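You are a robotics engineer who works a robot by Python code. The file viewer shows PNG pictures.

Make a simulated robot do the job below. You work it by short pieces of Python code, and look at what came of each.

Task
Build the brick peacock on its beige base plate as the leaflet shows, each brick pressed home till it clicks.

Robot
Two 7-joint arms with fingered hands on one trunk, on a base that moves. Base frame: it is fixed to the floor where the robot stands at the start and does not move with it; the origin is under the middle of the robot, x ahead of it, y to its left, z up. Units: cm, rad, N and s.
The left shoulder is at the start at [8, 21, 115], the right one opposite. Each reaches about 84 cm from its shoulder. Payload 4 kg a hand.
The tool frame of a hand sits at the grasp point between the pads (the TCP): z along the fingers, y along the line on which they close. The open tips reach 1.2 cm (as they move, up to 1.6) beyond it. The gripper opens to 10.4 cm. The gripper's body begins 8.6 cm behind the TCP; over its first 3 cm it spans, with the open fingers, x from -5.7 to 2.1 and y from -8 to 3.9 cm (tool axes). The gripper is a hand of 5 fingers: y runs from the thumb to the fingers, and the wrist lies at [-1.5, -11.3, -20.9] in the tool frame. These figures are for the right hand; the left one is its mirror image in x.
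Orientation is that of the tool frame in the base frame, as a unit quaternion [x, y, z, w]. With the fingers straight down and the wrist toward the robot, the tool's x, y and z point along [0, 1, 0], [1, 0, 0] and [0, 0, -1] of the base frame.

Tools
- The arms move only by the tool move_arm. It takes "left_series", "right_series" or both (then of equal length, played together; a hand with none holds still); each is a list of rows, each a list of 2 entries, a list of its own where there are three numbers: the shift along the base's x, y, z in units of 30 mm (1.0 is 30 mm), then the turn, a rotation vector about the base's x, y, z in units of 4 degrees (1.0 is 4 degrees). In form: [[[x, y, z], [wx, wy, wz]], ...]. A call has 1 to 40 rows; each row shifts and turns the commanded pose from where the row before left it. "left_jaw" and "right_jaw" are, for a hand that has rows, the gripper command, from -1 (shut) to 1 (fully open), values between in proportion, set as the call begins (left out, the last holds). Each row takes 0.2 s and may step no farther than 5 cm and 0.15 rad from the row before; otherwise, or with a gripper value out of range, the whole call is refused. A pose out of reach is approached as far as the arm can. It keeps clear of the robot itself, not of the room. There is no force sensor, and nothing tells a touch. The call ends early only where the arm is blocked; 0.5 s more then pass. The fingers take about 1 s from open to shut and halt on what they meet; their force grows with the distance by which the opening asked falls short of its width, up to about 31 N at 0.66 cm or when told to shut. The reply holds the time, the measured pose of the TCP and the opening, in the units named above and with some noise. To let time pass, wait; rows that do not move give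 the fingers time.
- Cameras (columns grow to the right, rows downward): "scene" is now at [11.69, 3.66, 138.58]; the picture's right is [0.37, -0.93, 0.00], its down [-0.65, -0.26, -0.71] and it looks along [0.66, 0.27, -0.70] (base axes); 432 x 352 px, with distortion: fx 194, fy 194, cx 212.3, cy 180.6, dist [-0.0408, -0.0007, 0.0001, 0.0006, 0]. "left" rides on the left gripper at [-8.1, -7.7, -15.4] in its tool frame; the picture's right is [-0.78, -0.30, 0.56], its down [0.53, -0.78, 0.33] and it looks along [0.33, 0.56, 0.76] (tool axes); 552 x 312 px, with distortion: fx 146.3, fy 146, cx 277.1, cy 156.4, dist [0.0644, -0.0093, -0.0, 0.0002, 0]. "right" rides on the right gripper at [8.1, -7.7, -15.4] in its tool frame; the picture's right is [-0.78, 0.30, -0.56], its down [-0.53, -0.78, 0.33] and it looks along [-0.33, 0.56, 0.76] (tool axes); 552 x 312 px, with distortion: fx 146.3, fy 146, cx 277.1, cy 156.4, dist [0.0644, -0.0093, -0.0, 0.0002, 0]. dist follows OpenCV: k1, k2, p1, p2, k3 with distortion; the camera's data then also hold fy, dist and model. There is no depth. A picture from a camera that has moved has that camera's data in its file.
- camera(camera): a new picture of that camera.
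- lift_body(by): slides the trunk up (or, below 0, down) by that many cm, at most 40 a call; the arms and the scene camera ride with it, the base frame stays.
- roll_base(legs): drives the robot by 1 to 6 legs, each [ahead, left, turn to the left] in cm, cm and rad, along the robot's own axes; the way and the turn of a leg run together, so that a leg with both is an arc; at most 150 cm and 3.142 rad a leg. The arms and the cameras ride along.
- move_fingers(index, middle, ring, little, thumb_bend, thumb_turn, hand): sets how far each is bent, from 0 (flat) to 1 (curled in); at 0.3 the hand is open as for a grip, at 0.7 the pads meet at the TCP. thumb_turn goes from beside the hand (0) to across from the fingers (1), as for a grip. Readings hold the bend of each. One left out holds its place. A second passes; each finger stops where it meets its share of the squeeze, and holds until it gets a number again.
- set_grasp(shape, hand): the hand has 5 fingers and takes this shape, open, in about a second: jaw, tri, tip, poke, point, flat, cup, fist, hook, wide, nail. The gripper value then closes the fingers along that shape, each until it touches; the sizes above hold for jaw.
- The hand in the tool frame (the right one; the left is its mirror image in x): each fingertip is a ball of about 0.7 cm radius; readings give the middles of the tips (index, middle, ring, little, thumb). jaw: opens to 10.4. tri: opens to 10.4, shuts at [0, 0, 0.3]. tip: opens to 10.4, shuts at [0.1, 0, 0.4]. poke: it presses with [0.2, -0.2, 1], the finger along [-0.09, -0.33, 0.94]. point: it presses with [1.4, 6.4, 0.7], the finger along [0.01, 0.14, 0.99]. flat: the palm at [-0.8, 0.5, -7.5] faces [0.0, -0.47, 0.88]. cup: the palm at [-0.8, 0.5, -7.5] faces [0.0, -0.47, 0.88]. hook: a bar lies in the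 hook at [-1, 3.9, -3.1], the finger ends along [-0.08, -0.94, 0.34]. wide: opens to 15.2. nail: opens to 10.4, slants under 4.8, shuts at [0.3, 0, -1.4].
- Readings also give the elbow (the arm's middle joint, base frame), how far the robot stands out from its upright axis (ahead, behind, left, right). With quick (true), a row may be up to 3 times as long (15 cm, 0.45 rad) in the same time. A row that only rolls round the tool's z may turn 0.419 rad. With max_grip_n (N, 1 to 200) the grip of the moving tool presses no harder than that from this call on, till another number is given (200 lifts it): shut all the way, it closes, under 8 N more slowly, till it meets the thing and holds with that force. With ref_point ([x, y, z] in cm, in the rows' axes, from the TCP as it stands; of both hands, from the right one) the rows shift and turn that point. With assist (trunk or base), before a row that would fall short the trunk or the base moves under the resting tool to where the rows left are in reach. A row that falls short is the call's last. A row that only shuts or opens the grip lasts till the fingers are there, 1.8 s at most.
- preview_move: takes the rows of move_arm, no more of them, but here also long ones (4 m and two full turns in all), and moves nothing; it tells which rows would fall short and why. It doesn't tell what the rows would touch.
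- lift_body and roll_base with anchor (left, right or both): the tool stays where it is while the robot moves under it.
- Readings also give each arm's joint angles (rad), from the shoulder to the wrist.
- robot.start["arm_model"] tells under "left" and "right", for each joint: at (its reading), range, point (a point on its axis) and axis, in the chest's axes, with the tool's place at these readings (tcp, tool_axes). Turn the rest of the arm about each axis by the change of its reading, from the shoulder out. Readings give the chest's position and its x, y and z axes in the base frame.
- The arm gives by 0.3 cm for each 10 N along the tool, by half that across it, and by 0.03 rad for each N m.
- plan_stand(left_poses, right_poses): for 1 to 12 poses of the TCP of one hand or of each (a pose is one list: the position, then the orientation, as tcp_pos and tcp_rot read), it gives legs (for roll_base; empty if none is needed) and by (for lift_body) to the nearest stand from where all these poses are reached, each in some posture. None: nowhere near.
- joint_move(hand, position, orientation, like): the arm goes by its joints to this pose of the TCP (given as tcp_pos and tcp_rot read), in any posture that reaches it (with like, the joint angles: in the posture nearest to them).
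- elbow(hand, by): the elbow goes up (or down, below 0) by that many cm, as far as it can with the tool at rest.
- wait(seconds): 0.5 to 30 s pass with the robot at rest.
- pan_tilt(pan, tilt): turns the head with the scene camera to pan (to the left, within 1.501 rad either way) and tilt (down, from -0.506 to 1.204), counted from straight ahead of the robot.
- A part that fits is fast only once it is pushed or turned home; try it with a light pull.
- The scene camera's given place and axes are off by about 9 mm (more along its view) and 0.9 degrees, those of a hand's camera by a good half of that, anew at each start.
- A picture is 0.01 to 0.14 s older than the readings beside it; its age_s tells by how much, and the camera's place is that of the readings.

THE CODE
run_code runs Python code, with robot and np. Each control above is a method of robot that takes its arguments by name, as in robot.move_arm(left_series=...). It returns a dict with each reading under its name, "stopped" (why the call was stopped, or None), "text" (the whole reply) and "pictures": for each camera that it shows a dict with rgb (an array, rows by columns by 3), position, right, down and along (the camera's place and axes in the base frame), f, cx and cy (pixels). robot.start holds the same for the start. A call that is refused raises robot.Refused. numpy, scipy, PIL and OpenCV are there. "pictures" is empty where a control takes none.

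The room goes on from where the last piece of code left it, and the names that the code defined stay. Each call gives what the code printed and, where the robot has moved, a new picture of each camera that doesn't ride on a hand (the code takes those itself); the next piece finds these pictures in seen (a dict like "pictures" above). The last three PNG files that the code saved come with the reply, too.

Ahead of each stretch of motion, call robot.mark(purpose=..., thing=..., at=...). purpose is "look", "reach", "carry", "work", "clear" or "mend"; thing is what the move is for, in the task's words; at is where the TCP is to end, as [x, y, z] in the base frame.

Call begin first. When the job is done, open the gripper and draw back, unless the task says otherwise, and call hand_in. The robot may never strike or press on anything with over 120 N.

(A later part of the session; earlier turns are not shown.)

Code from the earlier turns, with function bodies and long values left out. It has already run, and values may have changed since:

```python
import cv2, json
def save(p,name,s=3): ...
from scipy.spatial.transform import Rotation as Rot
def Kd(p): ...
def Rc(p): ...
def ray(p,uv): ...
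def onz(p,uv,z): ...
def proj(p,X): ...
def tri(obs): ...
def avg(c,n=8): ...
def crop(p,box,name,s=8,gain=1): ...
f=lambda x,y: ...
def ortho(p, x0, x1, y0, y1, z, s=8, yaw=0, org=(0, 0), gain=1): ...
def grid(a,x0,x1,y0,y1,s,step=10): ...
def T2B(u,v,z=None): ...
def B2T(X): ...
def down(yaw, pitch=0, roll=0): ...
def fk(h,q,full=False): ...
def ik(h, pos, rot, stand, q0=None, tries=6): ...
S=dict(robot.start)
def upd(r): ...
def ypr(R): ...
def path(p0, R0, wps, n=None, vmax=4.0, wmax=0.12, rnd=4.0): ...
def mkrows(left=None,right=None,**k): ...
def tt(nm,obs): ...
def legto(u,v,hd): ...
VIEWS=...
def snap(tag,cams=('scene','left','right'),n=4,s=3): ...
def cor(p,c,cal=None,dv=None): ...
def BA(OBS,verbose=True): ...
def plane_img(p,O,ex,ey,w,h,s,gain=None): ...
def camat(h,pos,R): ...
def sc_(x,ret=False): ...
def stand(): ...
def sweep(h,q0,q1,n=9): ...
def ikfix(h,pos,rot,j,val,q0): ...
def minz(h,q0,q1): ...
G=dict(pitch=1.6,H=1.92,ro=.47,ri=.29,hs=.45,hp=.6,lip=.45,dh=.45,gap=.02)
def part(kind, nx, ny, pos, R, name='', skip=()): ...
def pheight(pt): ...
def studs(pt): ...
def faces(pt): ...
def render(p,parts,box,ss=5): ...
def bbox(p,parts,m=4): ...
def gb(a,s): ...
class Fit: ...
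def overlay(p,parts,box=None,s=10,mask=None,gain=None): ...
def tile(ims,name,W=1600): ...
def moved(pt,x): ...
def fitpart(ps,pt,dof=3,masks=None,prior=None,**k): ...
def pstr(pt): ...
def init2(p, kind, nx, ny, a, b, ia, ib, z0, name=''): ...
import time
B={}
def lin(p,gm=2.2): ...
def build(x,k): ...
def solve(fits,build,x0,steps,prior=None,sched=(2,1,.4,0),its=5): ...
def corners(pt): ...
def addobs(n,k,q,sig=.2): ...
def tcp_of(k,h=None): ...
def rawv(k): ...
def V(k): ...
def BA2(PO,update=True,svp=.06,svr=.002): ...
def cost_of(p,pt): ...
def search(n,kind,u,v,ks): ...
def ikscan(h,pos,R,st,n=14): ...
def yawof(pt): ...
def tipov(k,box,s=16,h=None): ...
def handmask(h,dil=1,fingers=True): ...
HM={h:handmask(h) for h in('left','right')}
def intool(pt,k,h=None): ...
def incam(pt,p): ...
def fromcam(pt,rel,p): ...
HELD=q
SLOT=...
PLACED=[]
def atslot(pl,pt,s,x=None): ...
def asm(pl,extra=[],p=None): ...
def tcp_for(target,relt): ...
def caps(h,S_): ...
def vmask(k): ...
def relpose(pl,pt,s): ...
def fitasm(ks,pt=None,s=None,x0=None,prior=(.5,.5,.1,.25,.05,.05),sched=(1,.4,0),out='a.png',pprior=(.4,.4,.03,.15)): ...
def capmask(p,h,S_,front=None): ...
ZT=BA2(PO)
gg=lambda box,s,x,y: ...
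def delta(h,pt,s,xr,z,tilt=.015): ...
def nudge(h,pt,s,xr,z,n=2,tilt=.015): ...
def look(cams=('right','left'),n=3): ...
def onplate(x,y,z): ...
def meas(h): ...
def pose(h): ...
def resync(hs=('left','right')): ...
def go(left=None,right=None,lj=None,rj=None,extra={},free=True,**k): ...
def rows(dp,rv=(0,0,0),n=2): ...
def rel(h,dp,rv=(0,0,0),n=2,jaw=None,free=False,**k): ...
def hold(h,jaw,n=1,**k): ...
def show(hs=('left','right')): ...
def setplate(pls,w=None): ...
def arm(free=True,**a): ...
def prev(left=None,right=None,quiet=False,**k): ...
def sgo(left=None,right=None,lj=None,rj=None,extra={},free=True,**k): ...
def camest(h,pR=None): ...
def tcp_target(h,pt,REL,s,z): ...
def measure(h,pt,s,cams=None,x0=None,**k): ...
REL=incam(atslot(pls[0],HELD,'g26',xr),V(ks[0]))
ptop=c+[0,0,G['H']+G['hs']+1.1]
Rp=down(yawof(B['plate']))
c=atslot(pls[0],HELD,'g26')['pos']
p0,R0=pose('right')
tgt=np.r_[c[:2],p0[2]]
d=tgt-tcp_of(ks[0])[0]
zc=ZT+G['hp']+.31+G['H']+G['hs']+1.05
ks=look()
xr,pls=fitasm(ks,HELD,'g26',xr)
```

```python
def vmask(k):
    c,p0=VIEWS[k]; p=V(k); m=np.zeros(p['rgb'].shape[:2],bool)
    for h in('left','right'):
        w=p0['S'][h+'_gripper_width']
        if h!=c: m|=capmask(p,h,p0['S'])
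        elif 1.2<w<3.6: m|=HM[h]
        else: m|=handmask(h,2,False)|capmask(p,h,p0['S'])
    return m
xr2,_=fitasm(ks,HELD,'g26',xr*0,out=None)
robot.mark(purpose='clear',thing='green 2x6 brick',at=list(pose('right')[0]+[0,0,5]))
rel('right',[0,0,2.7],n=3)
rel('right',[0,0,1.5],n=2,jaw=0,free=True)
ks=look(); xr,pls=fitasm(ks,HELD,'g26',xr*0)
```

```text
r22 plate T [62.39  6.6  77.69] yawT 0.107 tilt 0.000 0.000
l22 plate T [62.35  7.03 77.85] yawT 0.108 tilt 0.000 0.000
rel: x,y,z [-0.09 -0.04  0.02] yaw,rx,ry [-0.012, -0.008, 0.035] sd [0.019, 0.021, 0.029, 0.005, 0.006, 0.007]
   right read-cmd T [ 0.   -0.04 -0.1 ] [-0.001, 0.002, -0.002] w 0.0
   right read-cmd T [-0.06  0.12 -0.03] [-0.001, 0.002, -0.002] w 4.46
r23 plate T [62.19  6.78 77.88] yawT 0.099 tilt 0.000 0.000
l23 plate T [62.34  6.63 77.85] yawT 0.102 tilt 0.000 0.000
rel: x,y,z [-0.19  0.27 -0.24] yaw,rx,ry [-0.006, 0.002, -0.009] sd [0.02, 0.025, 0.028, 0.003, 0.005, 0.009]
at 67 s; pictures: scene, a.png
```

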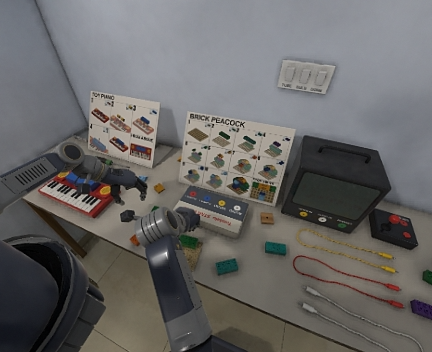

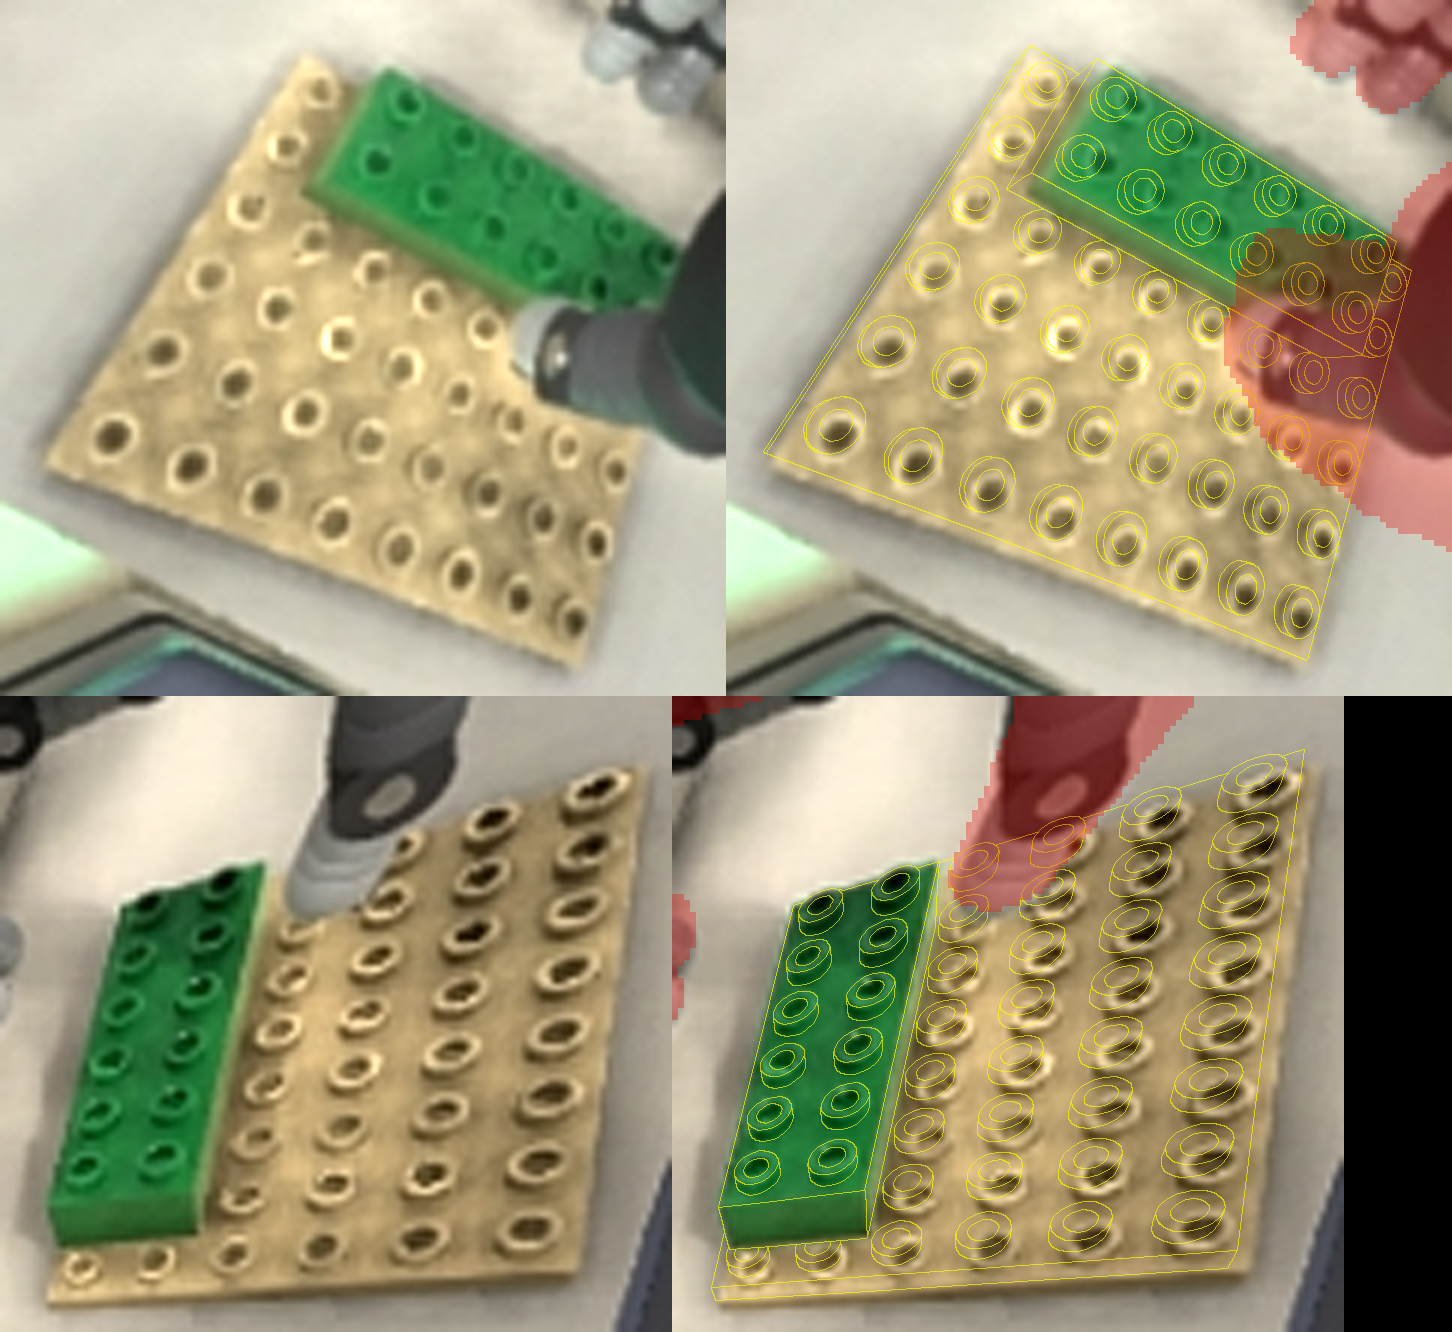

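```python
def prealign(k,mask,extra=[],rng=.5,st=.25):
    p=V(k); pl=B['plate']; F=Fit(p,asm(pl,extra,p),mask=mask,ss=3,m=6); best=None
    for dx in np.arange(-rng,rng+.01,st):
        for dy in np.arange(-rng,rng+.01,st):
            ps=asm(moved(pl,[dx,dy,0]),extra,p); F.colours(ps,.4,2.5); r=F.hp(F.Ib-F.model(ps,.4),2.5); c=(np.sqrt((r**2).sum(2)+9)*F.M).sum()
            if best is None or c<best[0]: best=(c,dx,dy)
    return np.array([best[1],best[2],0,0])
def fitasm(ks,pt=None,s=None,x0=None,prior=(.5,.5,.1,.25,.05,.05),sched=(.6,.3,0),out='a.png',pprior=(.4,.4,.03,.15),pre=True,heldcam=False):
    ps=[V(k) for k in ks]; pl=B['plate']; n=len(ks); ms=[vmask(k) for k in ks]
    def build(x,k):
        P_=moved(pl,x[4*k:4*k+4]); return asm(P_,[(atslot(P_,pt,s,x[4*n:]),SLOT[s][2]+.5)] if pt else [],ps[k])
    X0=np.r_[np.zeros(4*n),x0 if pt else []]
    if pre:
        for k in range(n):
            m=ms[k].copy()
            if pt:
                m|=cv2.dilate((render(ps[k],[atslot(pl,pt,s,x0)],(0,0)+m.shape[::-1],1)>0).astype(np.uint8),np.ones((7,7),np.uint8))>0
            y=prealign(ks[k],m); F=Fit(ps[k],asm(moved(pl,y),[],ps[k]),mask=m,ss=4)
            X0[4*k:4*k+4],_=solve([F],lambda x,_:asm(moved(pl,x),[],ps[k]),y,[.04,.04,.008,.05],prior=pprior,sched=(.6,0),its=5)
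        if pt and heldcam: X0[4*n:]=relpose(moved(pl,X0[:4]),atslot(pl,pt,s,x0),s)
    fits=[Fit(ps[k],build(X0,k),mask=ms[k],ss=4) for k in range(n)]
    x,sd=solve(fits,build,X0,[.04,.04,.008,.05]*n+([.04,.04,.015,.05,.02,.02] if pt else []),prior=list(pprior)*n+(list(prior) if pt else []),sched=sched,its=5)
    pls=[moved(pl,x[4*k:4*k+4]) for k in range(n)]
    for k in range(n): print(ks[k],pstr(pls[k]),'res %.1f'%fits[k].sc)
    if pt: print('rel: x,y,z',x[4*n:][[0,1,3]],'yaw,rx,ry',np.round(x[4*n:][[2,4,5]],3).tolist(),'sd',np.round(sd[4*n:][[0,1,3,2,4,5]],3).tolist())
    if out:
        ims=[]
        for k in range(n):
            bx=bbox(ps[k],fits[k].parts,5); ims+=list(overlay(ps[k],fits[k].parts,bx,s=max(3,int(min(700/(bx[2]-bx[0]),600/(bx[3]-bx[1])))),mask=ms[k]))
        tile(ims,out)
    return x[4*n:],pls
t=time.time(); xr,pls=fitasm(ks,HELD,'g26',np.array([0,0,0,.15,0,0])); print(time.time()-t)
```

```text
r23 plate T [62.05  6.59 77.72] yawT 0.101 tilt 0.000 0.000 res 12.3
l23 plate T [62.04  6.97 77.69] yawT 0.097 tilt 0.000 0.000 res 10.2
rel: x,y,z [ 0.   -0.01 -0.03] yaw,rx,ry [-0.001, 0.004, 0.01] sd [0.014, 0.017, 0.019, 0.002, 0.004, 0.006]
15.621542930603027
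at 67 s; pictures: a.png
```

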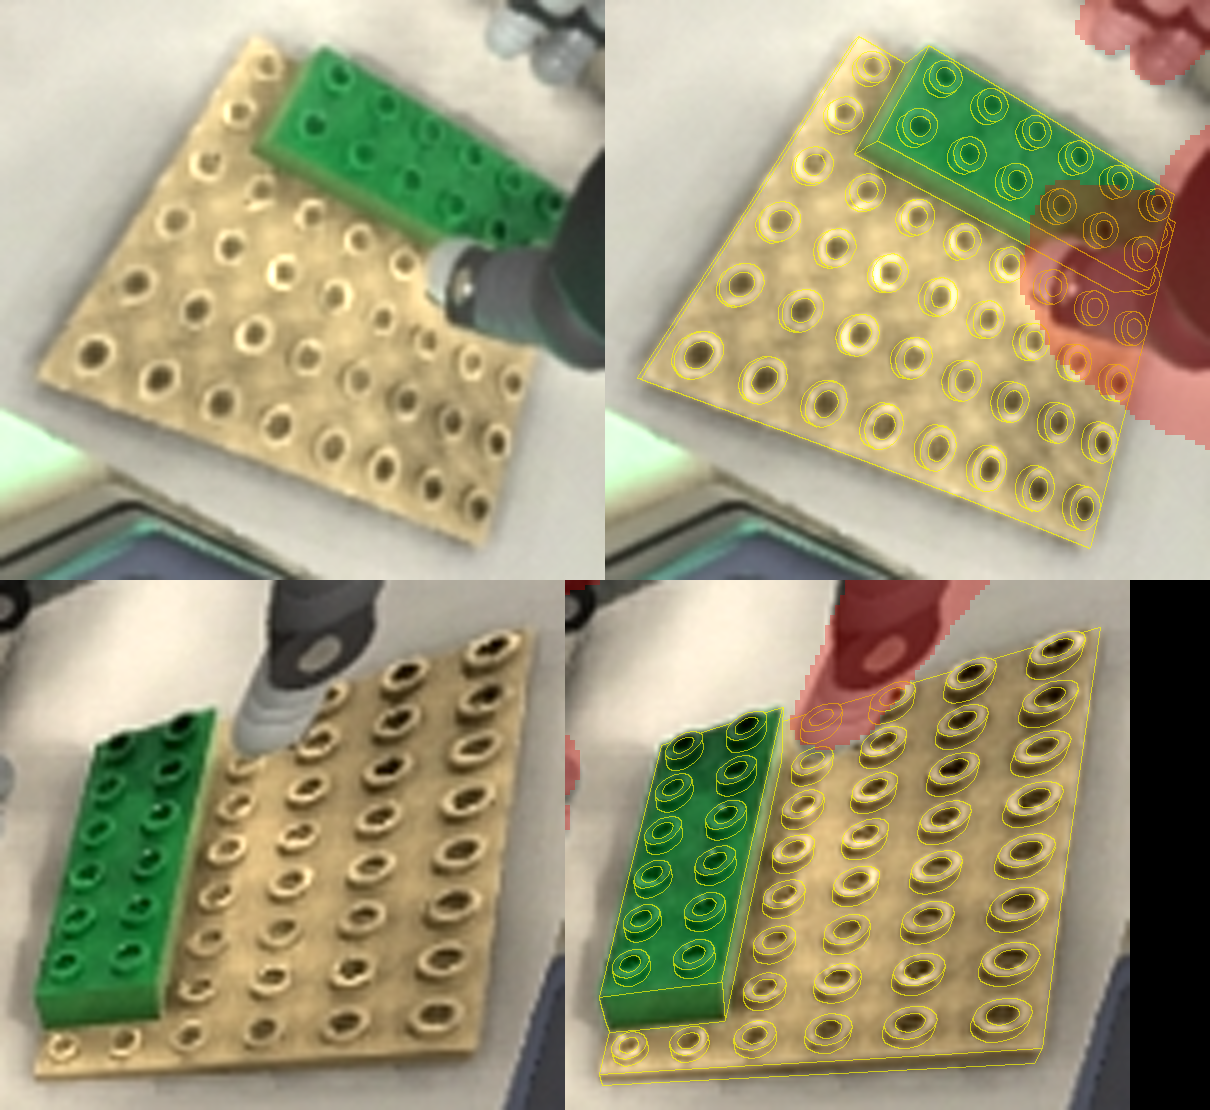

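```python
setplate(pls); PLACED.append((part('brick',2,6,[0,0,0],0,'g26'),'g26'))
def grasp_pose(pt,hyaw,off=(0,0),h=1.65):
    R=down(yawof(pt)+hyaw); return pt['pos']+pt['R'].apply([off[0],off[1],0])+R.apply([0,.2,0])+[0,0,h],R
def inhand(h,pt,show_=True):
    global HELD,REL
    k=look((h,))[0]; p=V(k); q,sd=fitpart([p],pt,3,masks=[vmask(k)],prior=[1,1,.1],sched=(1.5,.6))
    q,sd=fitpart([p],q,6,masks=[vmask(k)],prior=[1,1,.1,.15,.04,.04],sched=(.4,0)); HELD=q; REL=incam(q,p); print(k,pstr(q),'in tool',intool(q,k)[0],'tips',np.array(S[h+'_fingertips'])[[0,1,4]].ravel())
    if show_: tile(list(overlay(p,[q],bbox(p,[q],12),s=8,mask=vmask(k))),'b.png')
pt=B['teal1']; pg,Rg=grasp_pose(pt,0,(0,-.7))
robot.mark(purpose='reach',thing='teal 2x4 brick',at=list(pg))
p0,R0=pose('right'); sgo(right=[(p0+T2B(-.5,-3,2),R0),(pg+[0,0,5],Rg),(pg,Rg)],rj=0,rnd=2.5,vmax=3.5)
hold('right',-1); inhand('right',pt)
```

```text
   right read-cmd T [ 0.27  0.02 -0.25] [0.0, 0.0, -0.002] w 5.0
   right read-cmd T [ 0.18 -0.01 -0.11] [0.0, 0.0, -0.002] w 2.01
r24 teal1 T [62.62 -9.23 77.9 ] yawT 0.670 tilt 0.012 -0.004 in tool [ 0.51 -0.56  1.44] tips [ 0.9   1.76  0.42 -0.79  1.78  0.38 -0.12 -2.31  0.34]
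at 71 s; pictures: scene, b.png
```

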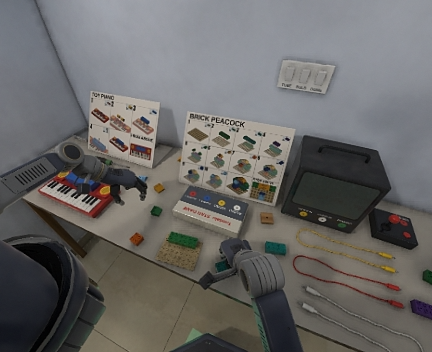

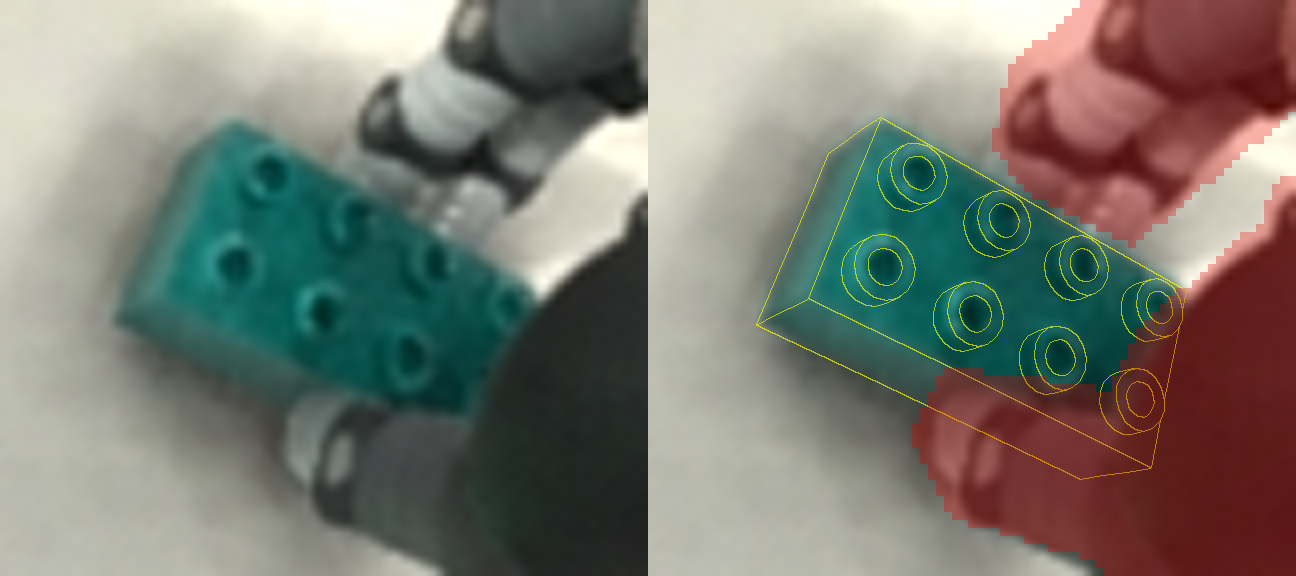

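```python
def measure(h,pt,s,cams=None,x0=None,**k):
    global REL
    ks=look(cams or (h,'left' if h=='right' else 'right')); hc=x0 is None
    if hc: x0=relpose(B['plate'],fromcam(pt,REL,V(ks[0])),s)
    xr,pls=fitasm(ks,pt,s,x0,heldcam=hc,**k); c=incam(atslot(pls[0],pt,s,xr),V(ks[0])); print('in-hand shift',c[0]-REL[0],np.round((c[1]*REL[1].inv()).as_rotvec(),3).tolist())
    setplate(pls); return xr,pls,ks
def target(h,s,z=.95,off=(0,0)):
    ph,Rh=tcp_target(h,HELD,REL,s,z); p,R=pose(h); cur=fromcam(HELD,REL,camest(h)); t=atslot(B['plate'],HELD,s,[off[0],off[1],0,z,0,0])
    Rh=Rot.from_euler('z',yawof(t)-yawof(cur))*R; ph=t['pos']-Rh.apply(R.inv().apply(cur['pos']-p)); return ph,Rh
ph,Rh=target('right','tealL'); p0,R0=pose('right')
robot.mark(purpose='carry',thing='teal 2x4 brick',at=list(ph-[0,0,.95]))
sgo(right=[(np.r_[p0[:2],ph[2]+2],R0),(ph+[0,0,2.5],Rh),(ph,Rh)],rnd=2,vmax=3.5)
xr,pls,ks=measure('right',HELD,'tealL')
```

```text
right read-cmd T [ 0.19 -0.04  0.02] [0.004, 0.001, -0.0] w 2.01
r25 plate T [62.01  6.65 77.66] yawT 0.100 tilt 0.000 0.000 res 13.3
l25 plate T [62.04  6.91 77.7 ] yawT 0.097 tilt 0.000 0.000 res 10.7
rel: x,y,z [ 0.33 -0.01  1.01] yaw,rx,ry [-0.03, -0.031, -0.002] sd [0.014, 0.02, 0.023, 0.004, 0.006, 0.007]
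in-hand shift [0.04 0.02 0.26] [-0.013, 0.043, 0.01]
at 73 s; pictures: scene, a.png
```

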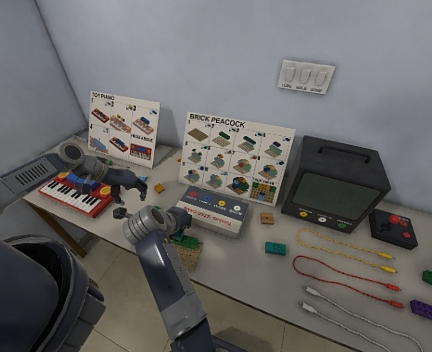

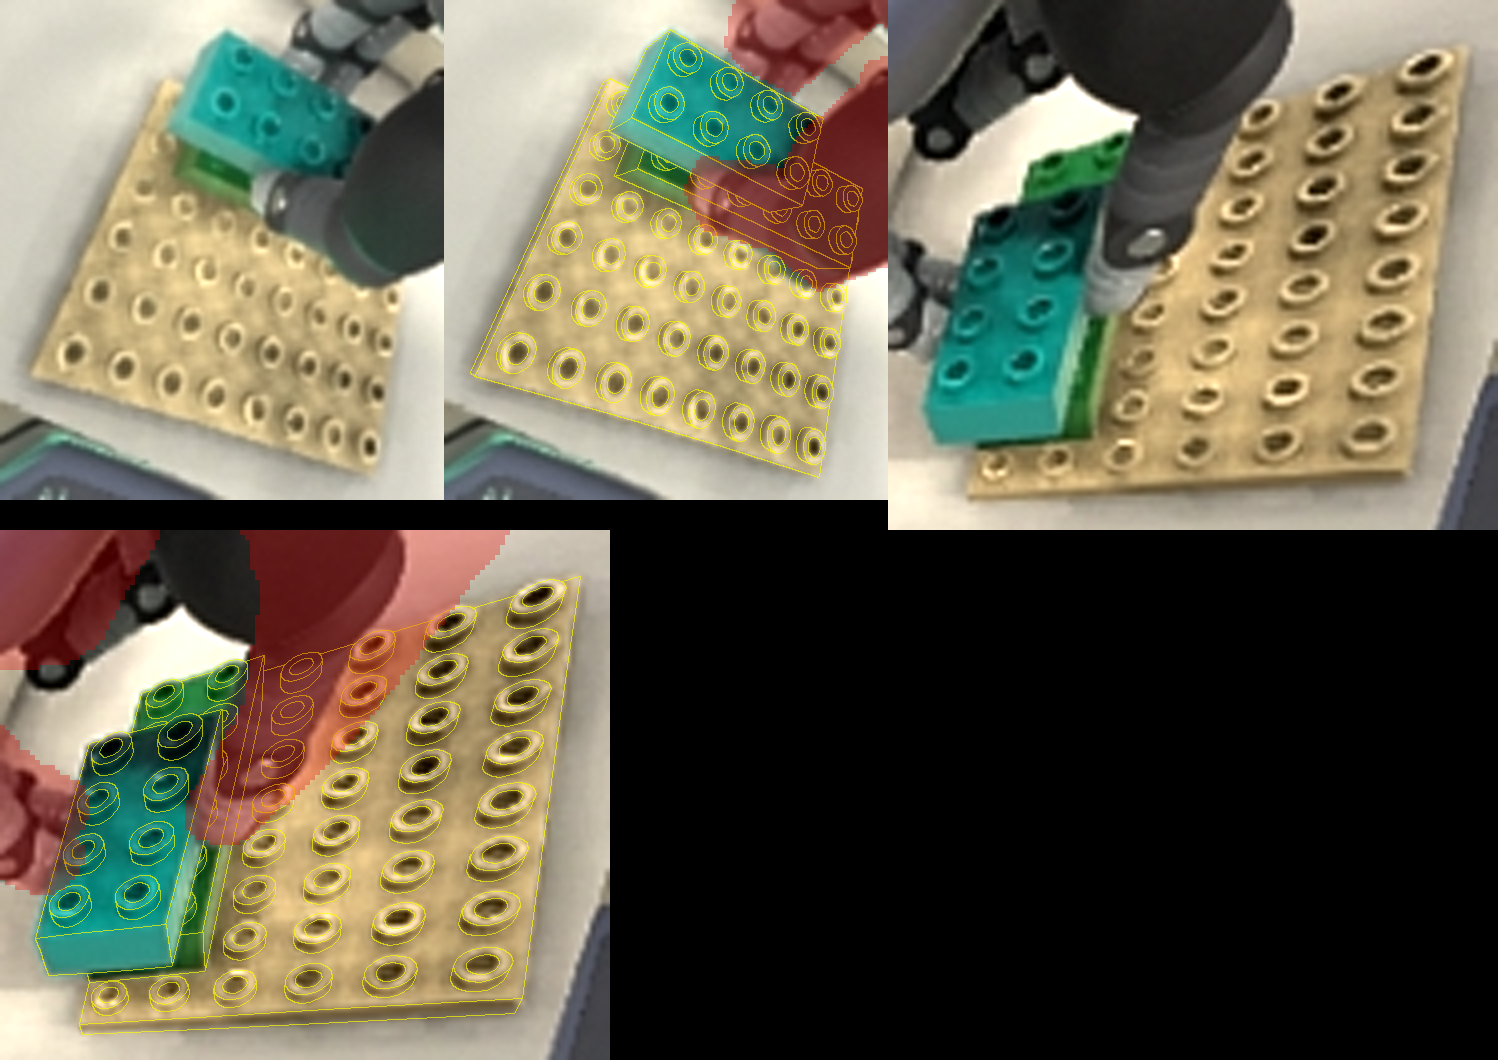

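```python
def align(h,s,xr,pls,ks,z=.58,**k):
    global REL
    REL=incam(atslot(pls[0],HELD,s,xr),V(ks[0])); nudge(h,HELD,s,xr,z,n=2)
    return measure(h,HELD,s,**k)
def aligned(xr): return max(abs(xr[0]),abs(xr[1]))<.11 and abs(xr[2])<.025
def press(h,s,xr,zc,name,**k):
    robot.mark(purpose='work',thing=name+', pressed home',at=list(pose(h)[0]-[0,0,xr[3]]))
    d,rv=delta(h,HELD,s,xr,.3,tilt=.03); n=int(np.ceil((.3-zc)/.3))
    arm(False,**{h+'_series':rows(d,rv,2)+rows([0,0,zc-.3],n=n)})
    return measure(h,HELD,s,x0=np.array([0,0,0,.12,0,0]),**k)
xr,pls,ks=align('right','tealL',xr,pls,ks,out=None)
if aligned(xr): xr,pls,ks=press('right','tealL',xr,-1.1,'teal 2x4 brick')
```

```text
right read-cmd T [-0.09 -0.29  0.06] [-0.005, -0.0, -0.003] w 2.01
r26 plate T [62.06  6.58 77.68] yawT 0.101 tilt 0.000 0.000 res 12.8
l26 plate T [62.04  6.89 77.68] yawT 0.098 tilt 0.000 0.000 res 11.0
rel: x,y,z [-0.26 -0.12  0.53] yaw,rx,ry [-0.009, -0.016, 0.007] sd [0.018, 0.019, 0.021, 0.004, 0.006, 0.008]
in-hand shift [ 0.02  0.02 -0.04] [-0.012, 0.002, -0.003]
at 74 s; pictures: scene
```

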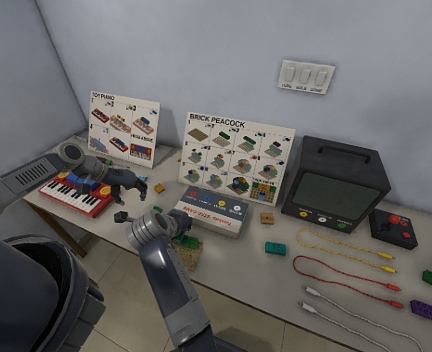

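```python
xg=xr.copy(); xg[:2]*=.75
REL=incam(atslot(pls[0],HELD,'tealL',xr),V(ks[0])); nudge('right',HELD,'tealL',xg,.53,n=2,tilt=.02)
xr,pls,ks=measure('right',HELD,'tealL',out=None)
if aligned(xr): xr,pls,ks=press('right','tealL',xr,-1.1,'teal 2x4 brick')
```

```text
right read-cmd T [-0.03  0.    0.04] [0.003, 0.003, -0.003] w 2.01
r27 plate T [62.11  6.65 77.73] yawT 0.101 tilt 0.000 0.000 res 13.1
l27 plate T [62.03  6.88 77.66] yawT 0.097 tilt 0.000 0.000 res 10.5
rel: x,y,z [-0.02  0.08  0.54] yaw,rx,ry [0.002, -0.006, 0.009] sd [0.016, 0.019, 0.023, 0.004, 0.006, 0.007]
in-hand shift [-0.02  0.01  0.07] [0.002, -0.002, 0.0]
   right read-cmd T [ 0.   -0.    1.43] [0.012, -0.005, -0.004] w 2.09
r28 plate T [62.11  6.65 77.74] yawT 0.099 tilt 0.000 0.000 res 12.8
l28 plate T [61.98  6.79 77.84] yawT 0.098 tilt 0.000 0.000 res 10.6
rel: x,y,z [-0.08  0.04  0.39] yaw,rx,ry [-0.002, -0.01, 0.002] sd [0.016, 0.018, 0.021, 0.004, 0.006, 0.007]
in-hand shift [ 0.07  0.05 -0.08] [-0.004, 0.007, -0.004]
at 76 s; pictures: scene, a.png
```

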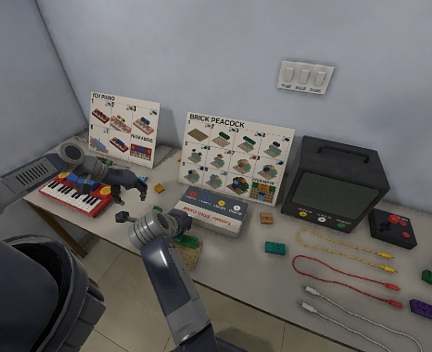

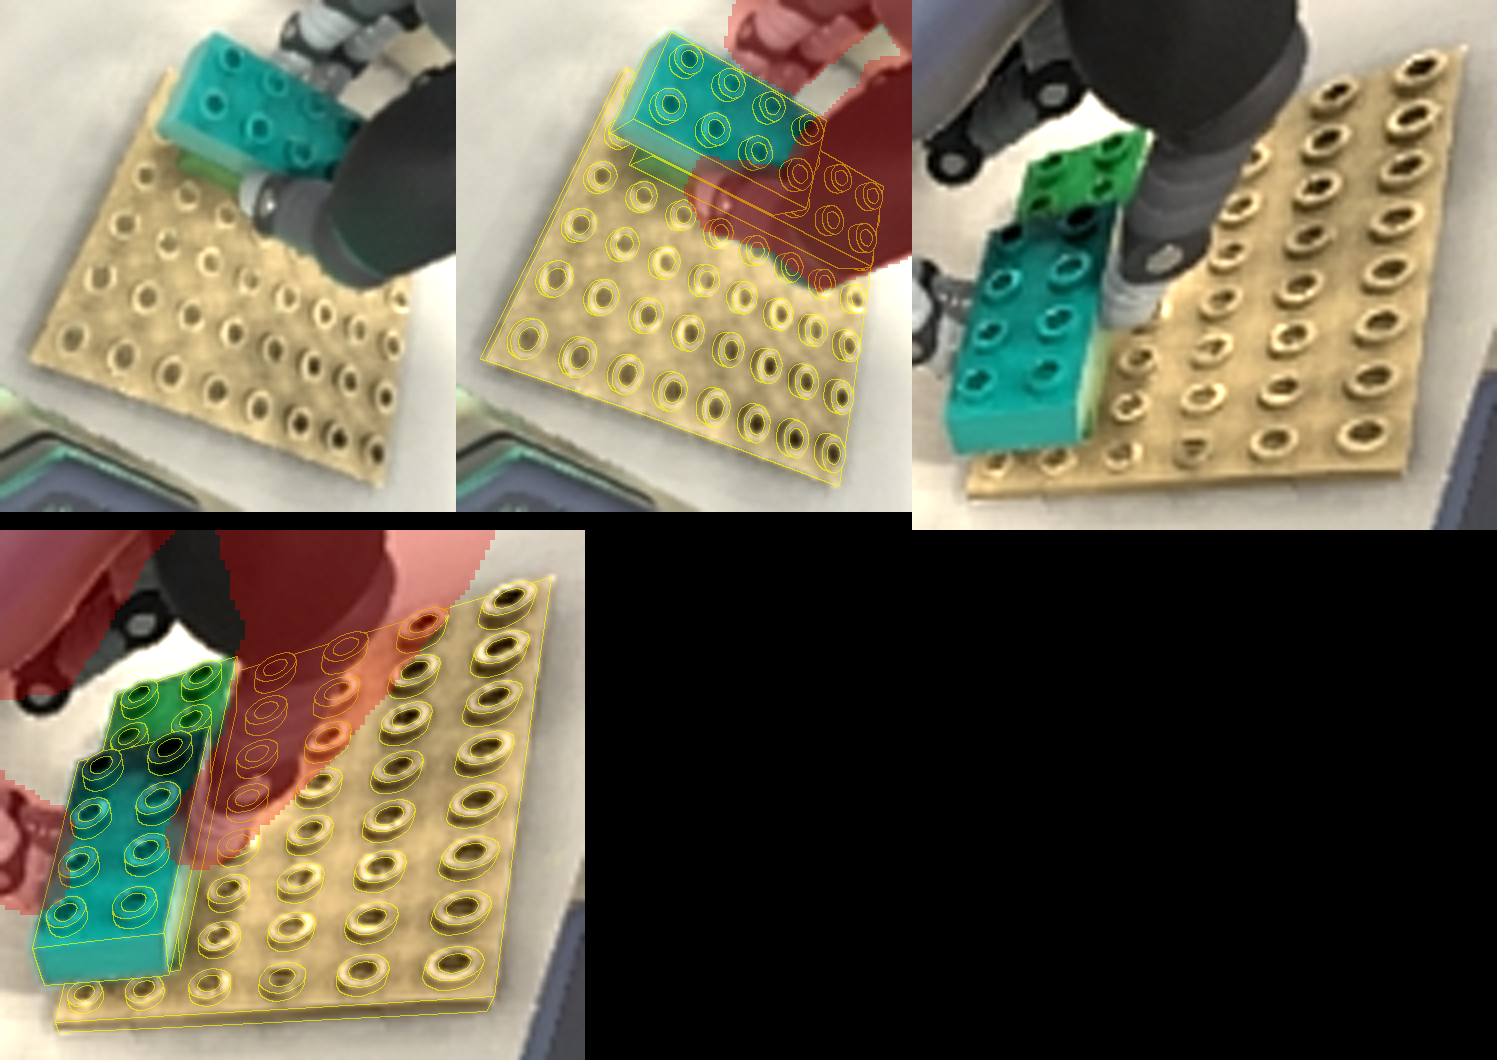

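```python
robot.mark(purpose='mend',thing='teal 2x4 brick, re-seated on its studs',at=list(pose('right')[0]+[0,0,1.5]))
rel('right',[0,0,1.58],n=3)
xr,pls,ks=measure('right',HELD,'tealL',out=None)
```

```text
right read-cmd T [-0.16 -0.04  0.08] [-0.001, 0.005, 0.001] w 2.05
r29 plate T [62.    6.64 77.66] yawT 0.103 tilt 0.000 0.000 res 12.6
l29 plate T [62.09  6.93 77.75] yawT 0.098 tilt 0.000 0.000 res 10.8
rel: x,y,z [ 0.01 -0.02  0.59] yaw,rx,ry [0.006, -0.008, -0.001] sd [0.015, 0.018, 0.021, 0.003, 0.006, 0.007]
in-hand shift [ 0.01  0.03 -0.01] [0.014, 0.002, -0.0]
at 77 s; pictures: scene
```

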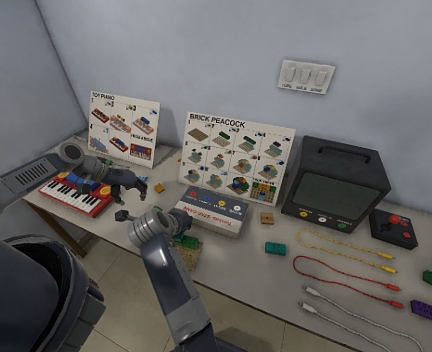

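```python
robot.mark(purpose='work',thing='teal 2x4 brick, pressed home',at=list(pose('right')[0]-[0,0,.6]))
REL=incam(atslot(pls[0],HELD,'tealL',xr),V(ks[0]))
rel('right',[0,0,-.42],n=2)
xr,pls,ks=measure('right',HELD,'tealL',out=None)
```

```text
right read-cmd T [-0.24  0.04  0.39] [0.005, 0.0, -0.001] w 2.05
r30 plate T [62.04  6.66 77.71] yawT 0.100 tilt 0.000 0.000 res 13.5
l30 plate T [62.09  6.92 77.69] yawT 0.099 tilt 0.000 0.000 res 10.9
rel: x,y,z [-0.11  0.04  0.42] yaw,rx,ry [0.009, -0.003, -0.004] sd [0.016, 0.019, 0.022, 0.003, 0.006, 0.008]
in-hand shift [-0.   -0.    0.01] [-0.0, -0.002, -0.001]
at 78 s; pictures: scene
```

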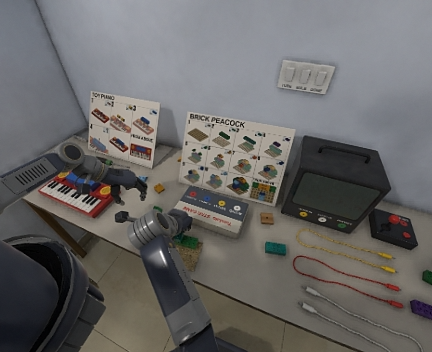

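```python
d,rv=delta('right',HELD,'tealL',xr,xr[3]+.05,tilt=.03); rel('right',d*[1.15,1.15,1],rv,n=2)
xr,pls,ks=measure('right',HELD,'tealL',out=None)
```

```text
right read-cmd T [-0.2   0.06  0.29] [-0.001, -0.002, 0.0] w 2.05
r31 plate T [62.16  6.73 77.7 ] yawT 0.097 tilt 0.000 0.000 res 13.3
l31 plate T [62.18  6.93 77.73] yawT 0.095 tilt 0.000 0.000 res 10.7
rel: x,y,z [-0.09  0.01  0.41] yaw,rx,ry [0.001, -0.001, -0.001] sd [0.015, 0.019, 0.021, 0.003, 0.006, 0.007]
in-hand shift [-0.02  0.   -0.02] [-0.006, -0.009, 0.005]
at 79 s; pictures: scene
```

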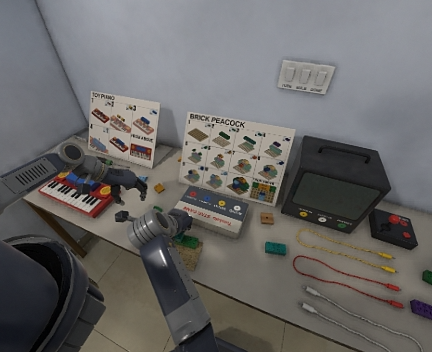

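```python
d,rv=delta('right',HELD,'tealL',xr,xr[3],tilt=.03); d[2]=0
arm(False,right_series=rows([0,0,.5],n=2)+rows(d*1.05,rv,n=1)+rows([0,0,-.52],n=3))
xr,pls,ks=measure('right',HELD,'tealL',out=None)
```

```text
right read-cmd T [-0.08  0.01  0.23] [0.0, -0.004, 0.003] w 2.05
r32 plate T [62.21  6.76 77.65] yawT 0.100 tilt 0.000 0.000 res 12.7
l32 plate T [62.2   6.93 77.72] yawT 0.098 tilt 0.000 0.000 res 10.3
rel: x,y,z [ 0.01 -0.04  0.33] yaw,rx,ry [-0.001, -0.003, 0.0] sd [0.014, 0.019, 0.023, 0.003, 0.006, 0.006]
in-hand shift [-0.02 -0.01 -0.02] [-0.009, -0.007, 0.003]
at 80 s; pictures: scene
```

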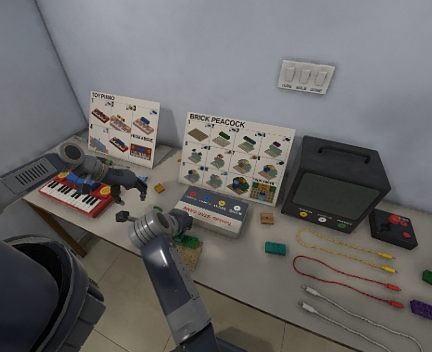

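```python
rel('right',[0,0,-1.3],n=4)
xr,pls,ks=measure('right',HELD,'tealL',x0=np.array([0,0,0,.12,0,0]))
```

```text
right read-cmd T [-0.22  0.11  1.14] [0.007, -0.006, 0.003] w 2.06
r33 plate T [62.13  6.65 77.68] yawT 0.100 tilt 0.000 0.000 res 13.2
l33 plate T [62.2   6.97 77.73] yawT 0.099 tilt 0.000 0.000 res 10.5
rel: x,y,z [ 0.   -0.03  0.01] yaw,rx,ry [-0.004, -0.008, 0.007] sd [0.016, 0.019, 0.023, 0.004, 0.006, 0.007]
in-hand shift [ 0.06 -0.01 -0.1 ] [-0.021, -0.004, -0.004]
at 81 s; pictures: scene, a.png
```

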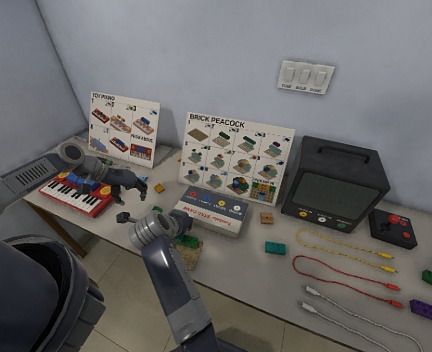

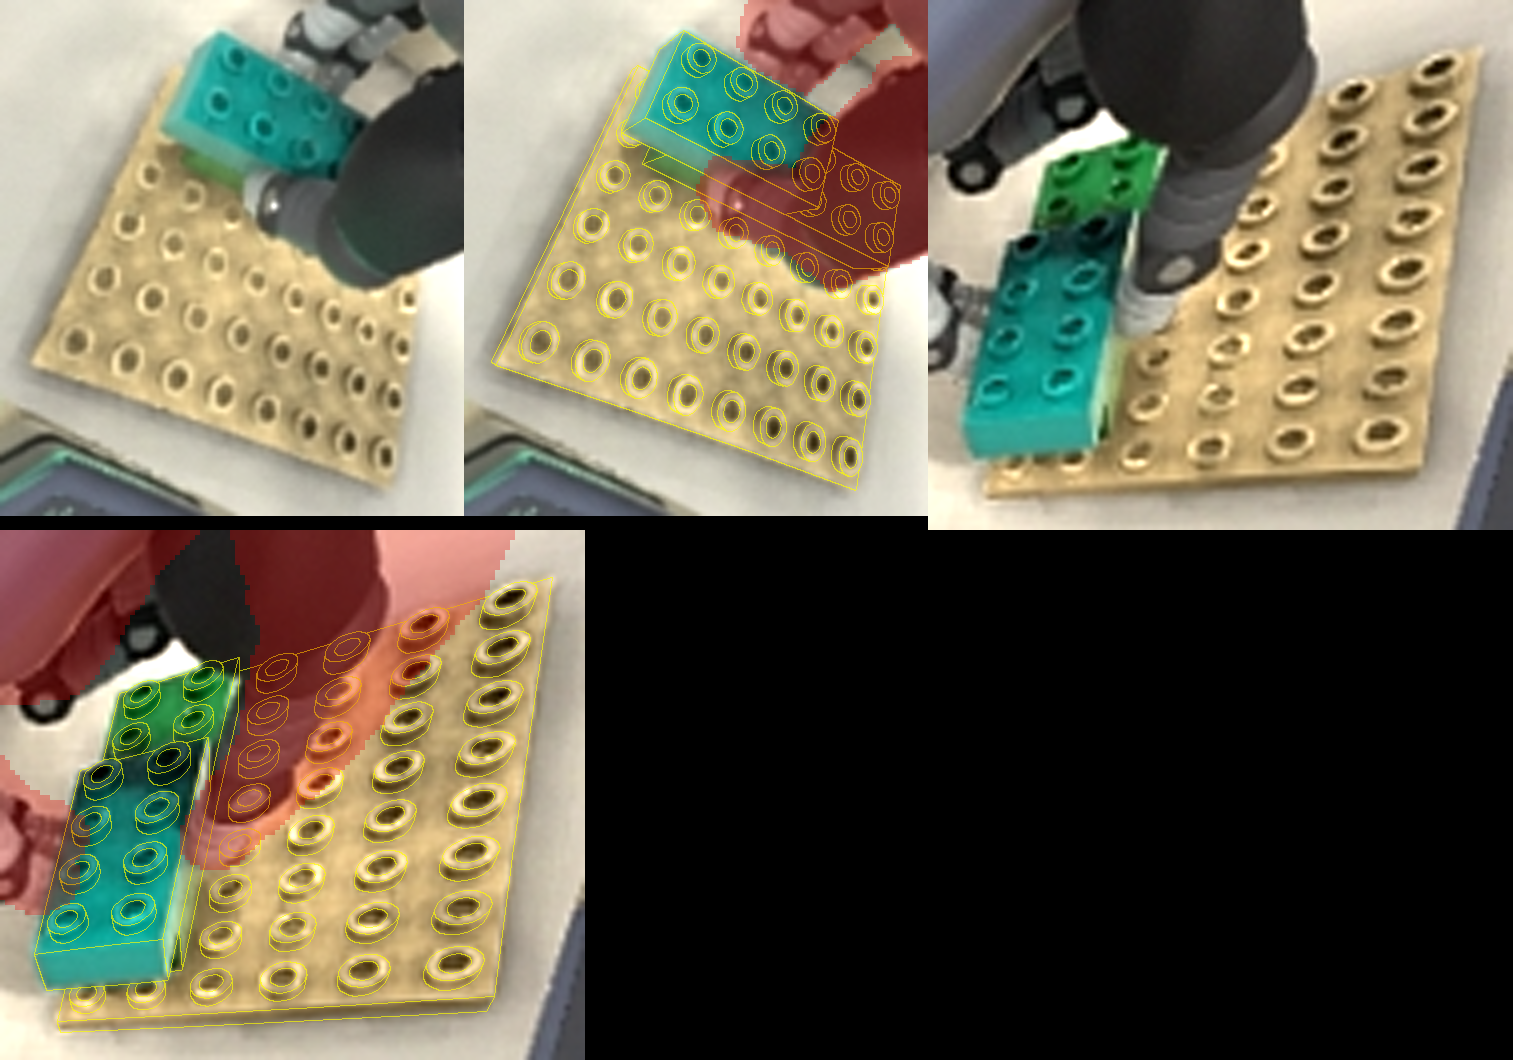

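```python
def release(h,s,up,name,jaw=0.):
    robot.mark(purpose='clear',thing=name,at=list(pose(h)[0]+[0,0,up+4]))
    rel(h,[0,0,up],n=2); hold(h,jaw); PLACED.append((dict(HELD),s))
release('right','tealL',1.0,'teal 2x4 brick')
pt=B['teal2']; pg,Rg=grasp_pose(pt,0,(0,.7),1.75); pg-=Rg.apply([0,.15,0])
robot.mark(purpose='reach',thing='second teal 2x4 brick',at=list(pg))
p0,R0=pose('right'); sgo(right=[(p0+[0,0,5],R0),(T2B(69,-14,88),Rg),(pg+[0,0,5],Rg),(pg,Rg)],rnd=2.5)
hold('right',-1); inhand('right',pt)
ks=look(('left','scene')); xr,pls=fitasm(ks); setplate(pls[:1])
```

```text
right read-cmd T [-0.21  0.05  0.07] [0.001, -0.001, 0.002] w 2.08
   right read-cmd T [-0.25 -0.12  0.05] [-0.001, -0.002, 0.002] w 5.14
   right read-cmd T [-0.49 -0.11  0.02] [-0.003, 0.0, 0.001] w 5.14
   right read-cmd T [-0.33 -0.07  0.06] [-0.001, -0.001, 0.001] w 2.08
r34 teal2 T [ 73.1  -21.94  77.97] yawT 0.253 tilt -0.000 -0.051 in tool [-0.61 -0.38  1.74] tips [ 0.89  1.67  0.42 -1.03  1.91  0.29 -0.02 -2.22  0.31]
l35 plate T [62.21  6.92 77.85] yawT 0.100 tilt 0.000 0.000 res 10.8
s35 plate T [62.06  6.78 78.02] yawT 0.101 tilt 0.000 0.000 res 11.4
at 88 s; pictures: scene, b.png, a.png
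```

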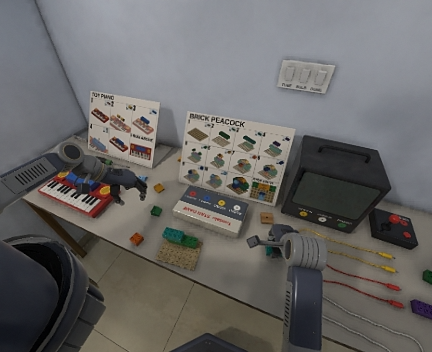

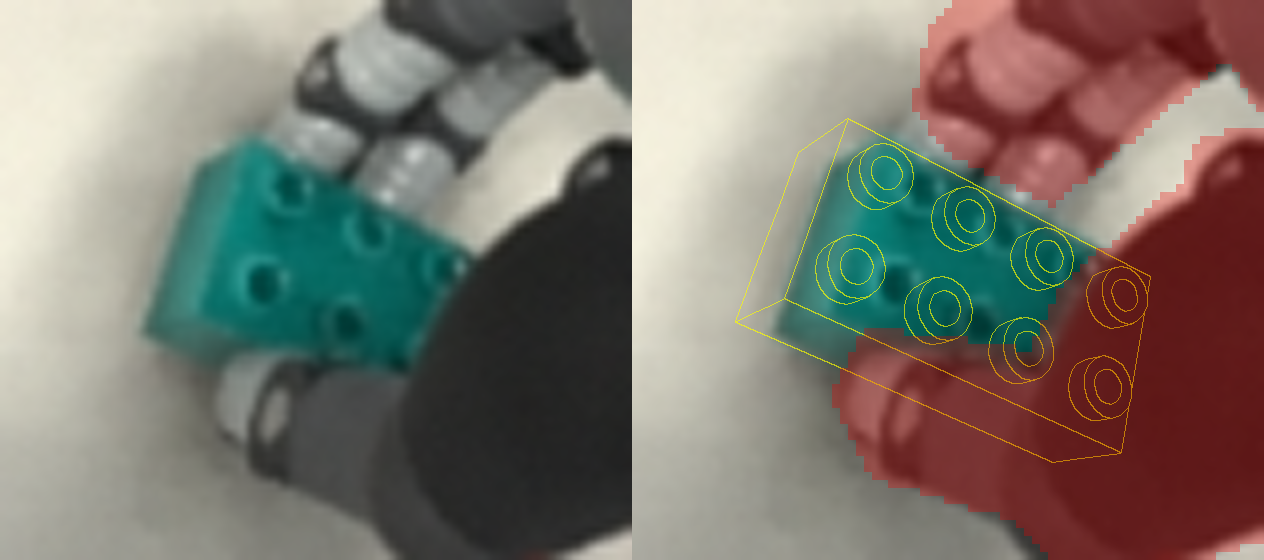

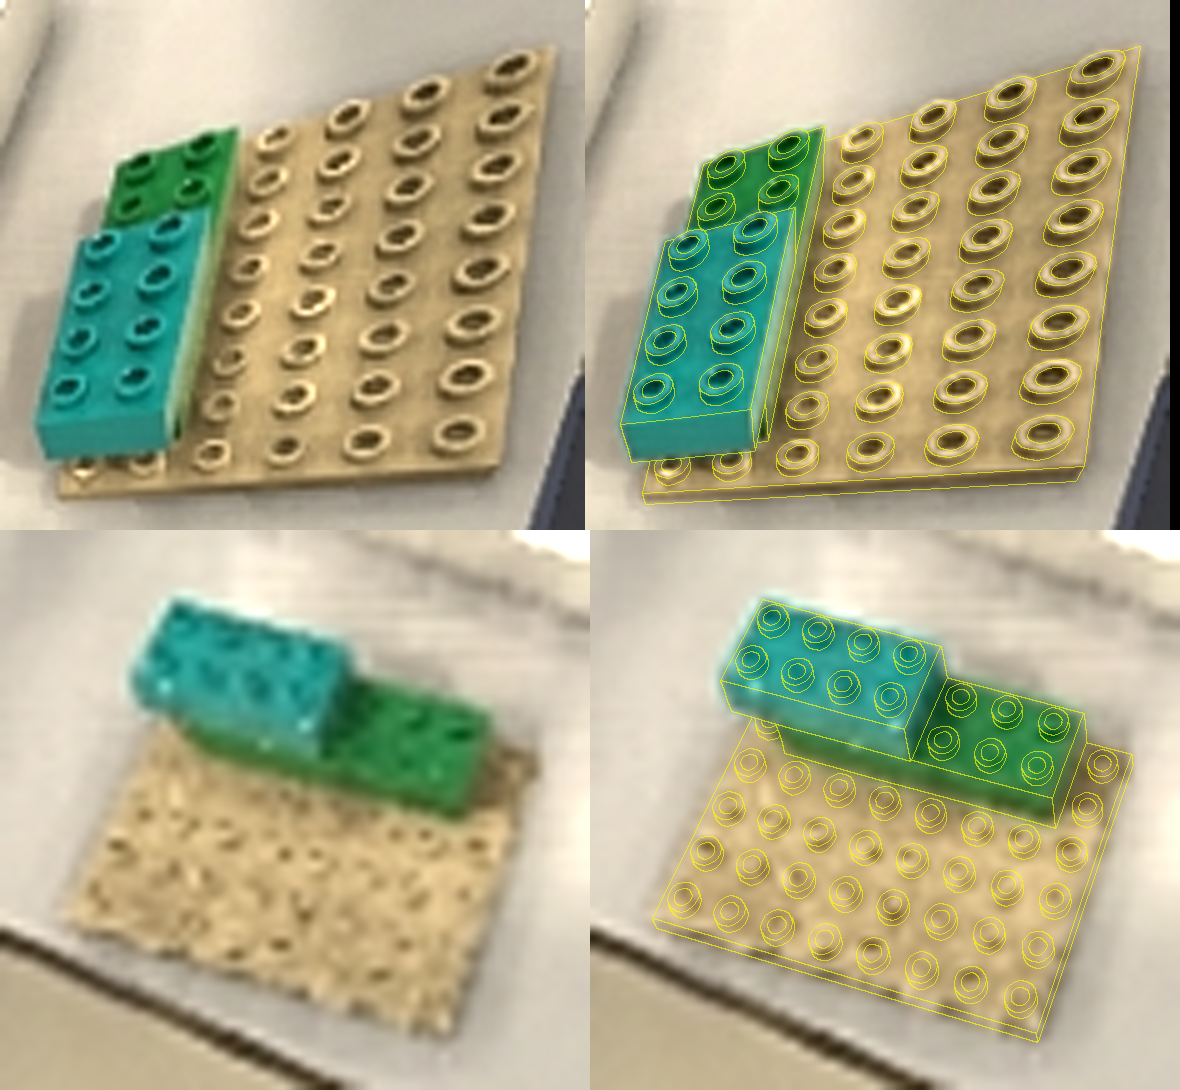

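```python
def gridpart(p,pt,mask,rng=.9,st=.225,yaws=(0,)):
    F=Fit(p,[pt],mask=mask,ss=3,m=9); best=None
    for dw in yaws:
      for dx in np.arange(-rng,rng+.01,st):
        for dy in np.arange(-rng,rng+.01,st):
            q=moved(pt,[dx,dy,dw]); F.colours([q],.4,3); r=F.hp(F.Ib-F.model([q],.4),3); c=(np.sqrt((r**2).sum(2)+25)*F.M).sum()
            if best is None or c<best[0]: best=(c,q)
    return best[1]
def inhand(h,pt,show_=True,k=None,yaws=(0,)):
    global HELD,REL
    k=k or look((h,))[0]; p=V(k); m=vmask(k); q=gridpart(p,pt,m,yaws=yaws); q,sd=fitpart([p],q,3,masks=[m],prior=[1,1,.15],sched=(.6,.3))
    q,sd=fitpart([p],q,6,masks=[m],prior=[1,1,.1,.15,.04,.04],sched=(.4,0)); HELD=q; REL=incam(q,p); print(k,pstr(q),'in tool',intool(q,k)[0],'tips',np.array(S[h+'_fingertips'])[[0,1,4]].ravel())
    if show_: tile(list(overlay(p,[q],bbox(p,[q],12),s=8,mask=m)),'b.png')
inhand('right',B['teal2'],k='r34')
```

```text
r34 teal2 T [ 73.31 -22.55  77.89] yawT 0.266 tilt 0.002 -0.020 in tool [-1.25 -0.29  1.82] tips [ 0.89  1.67  0.42 -1.03  1.91  0.29 -0.02 -2.22  0.31]
at 88 s; pictures: b.png
```

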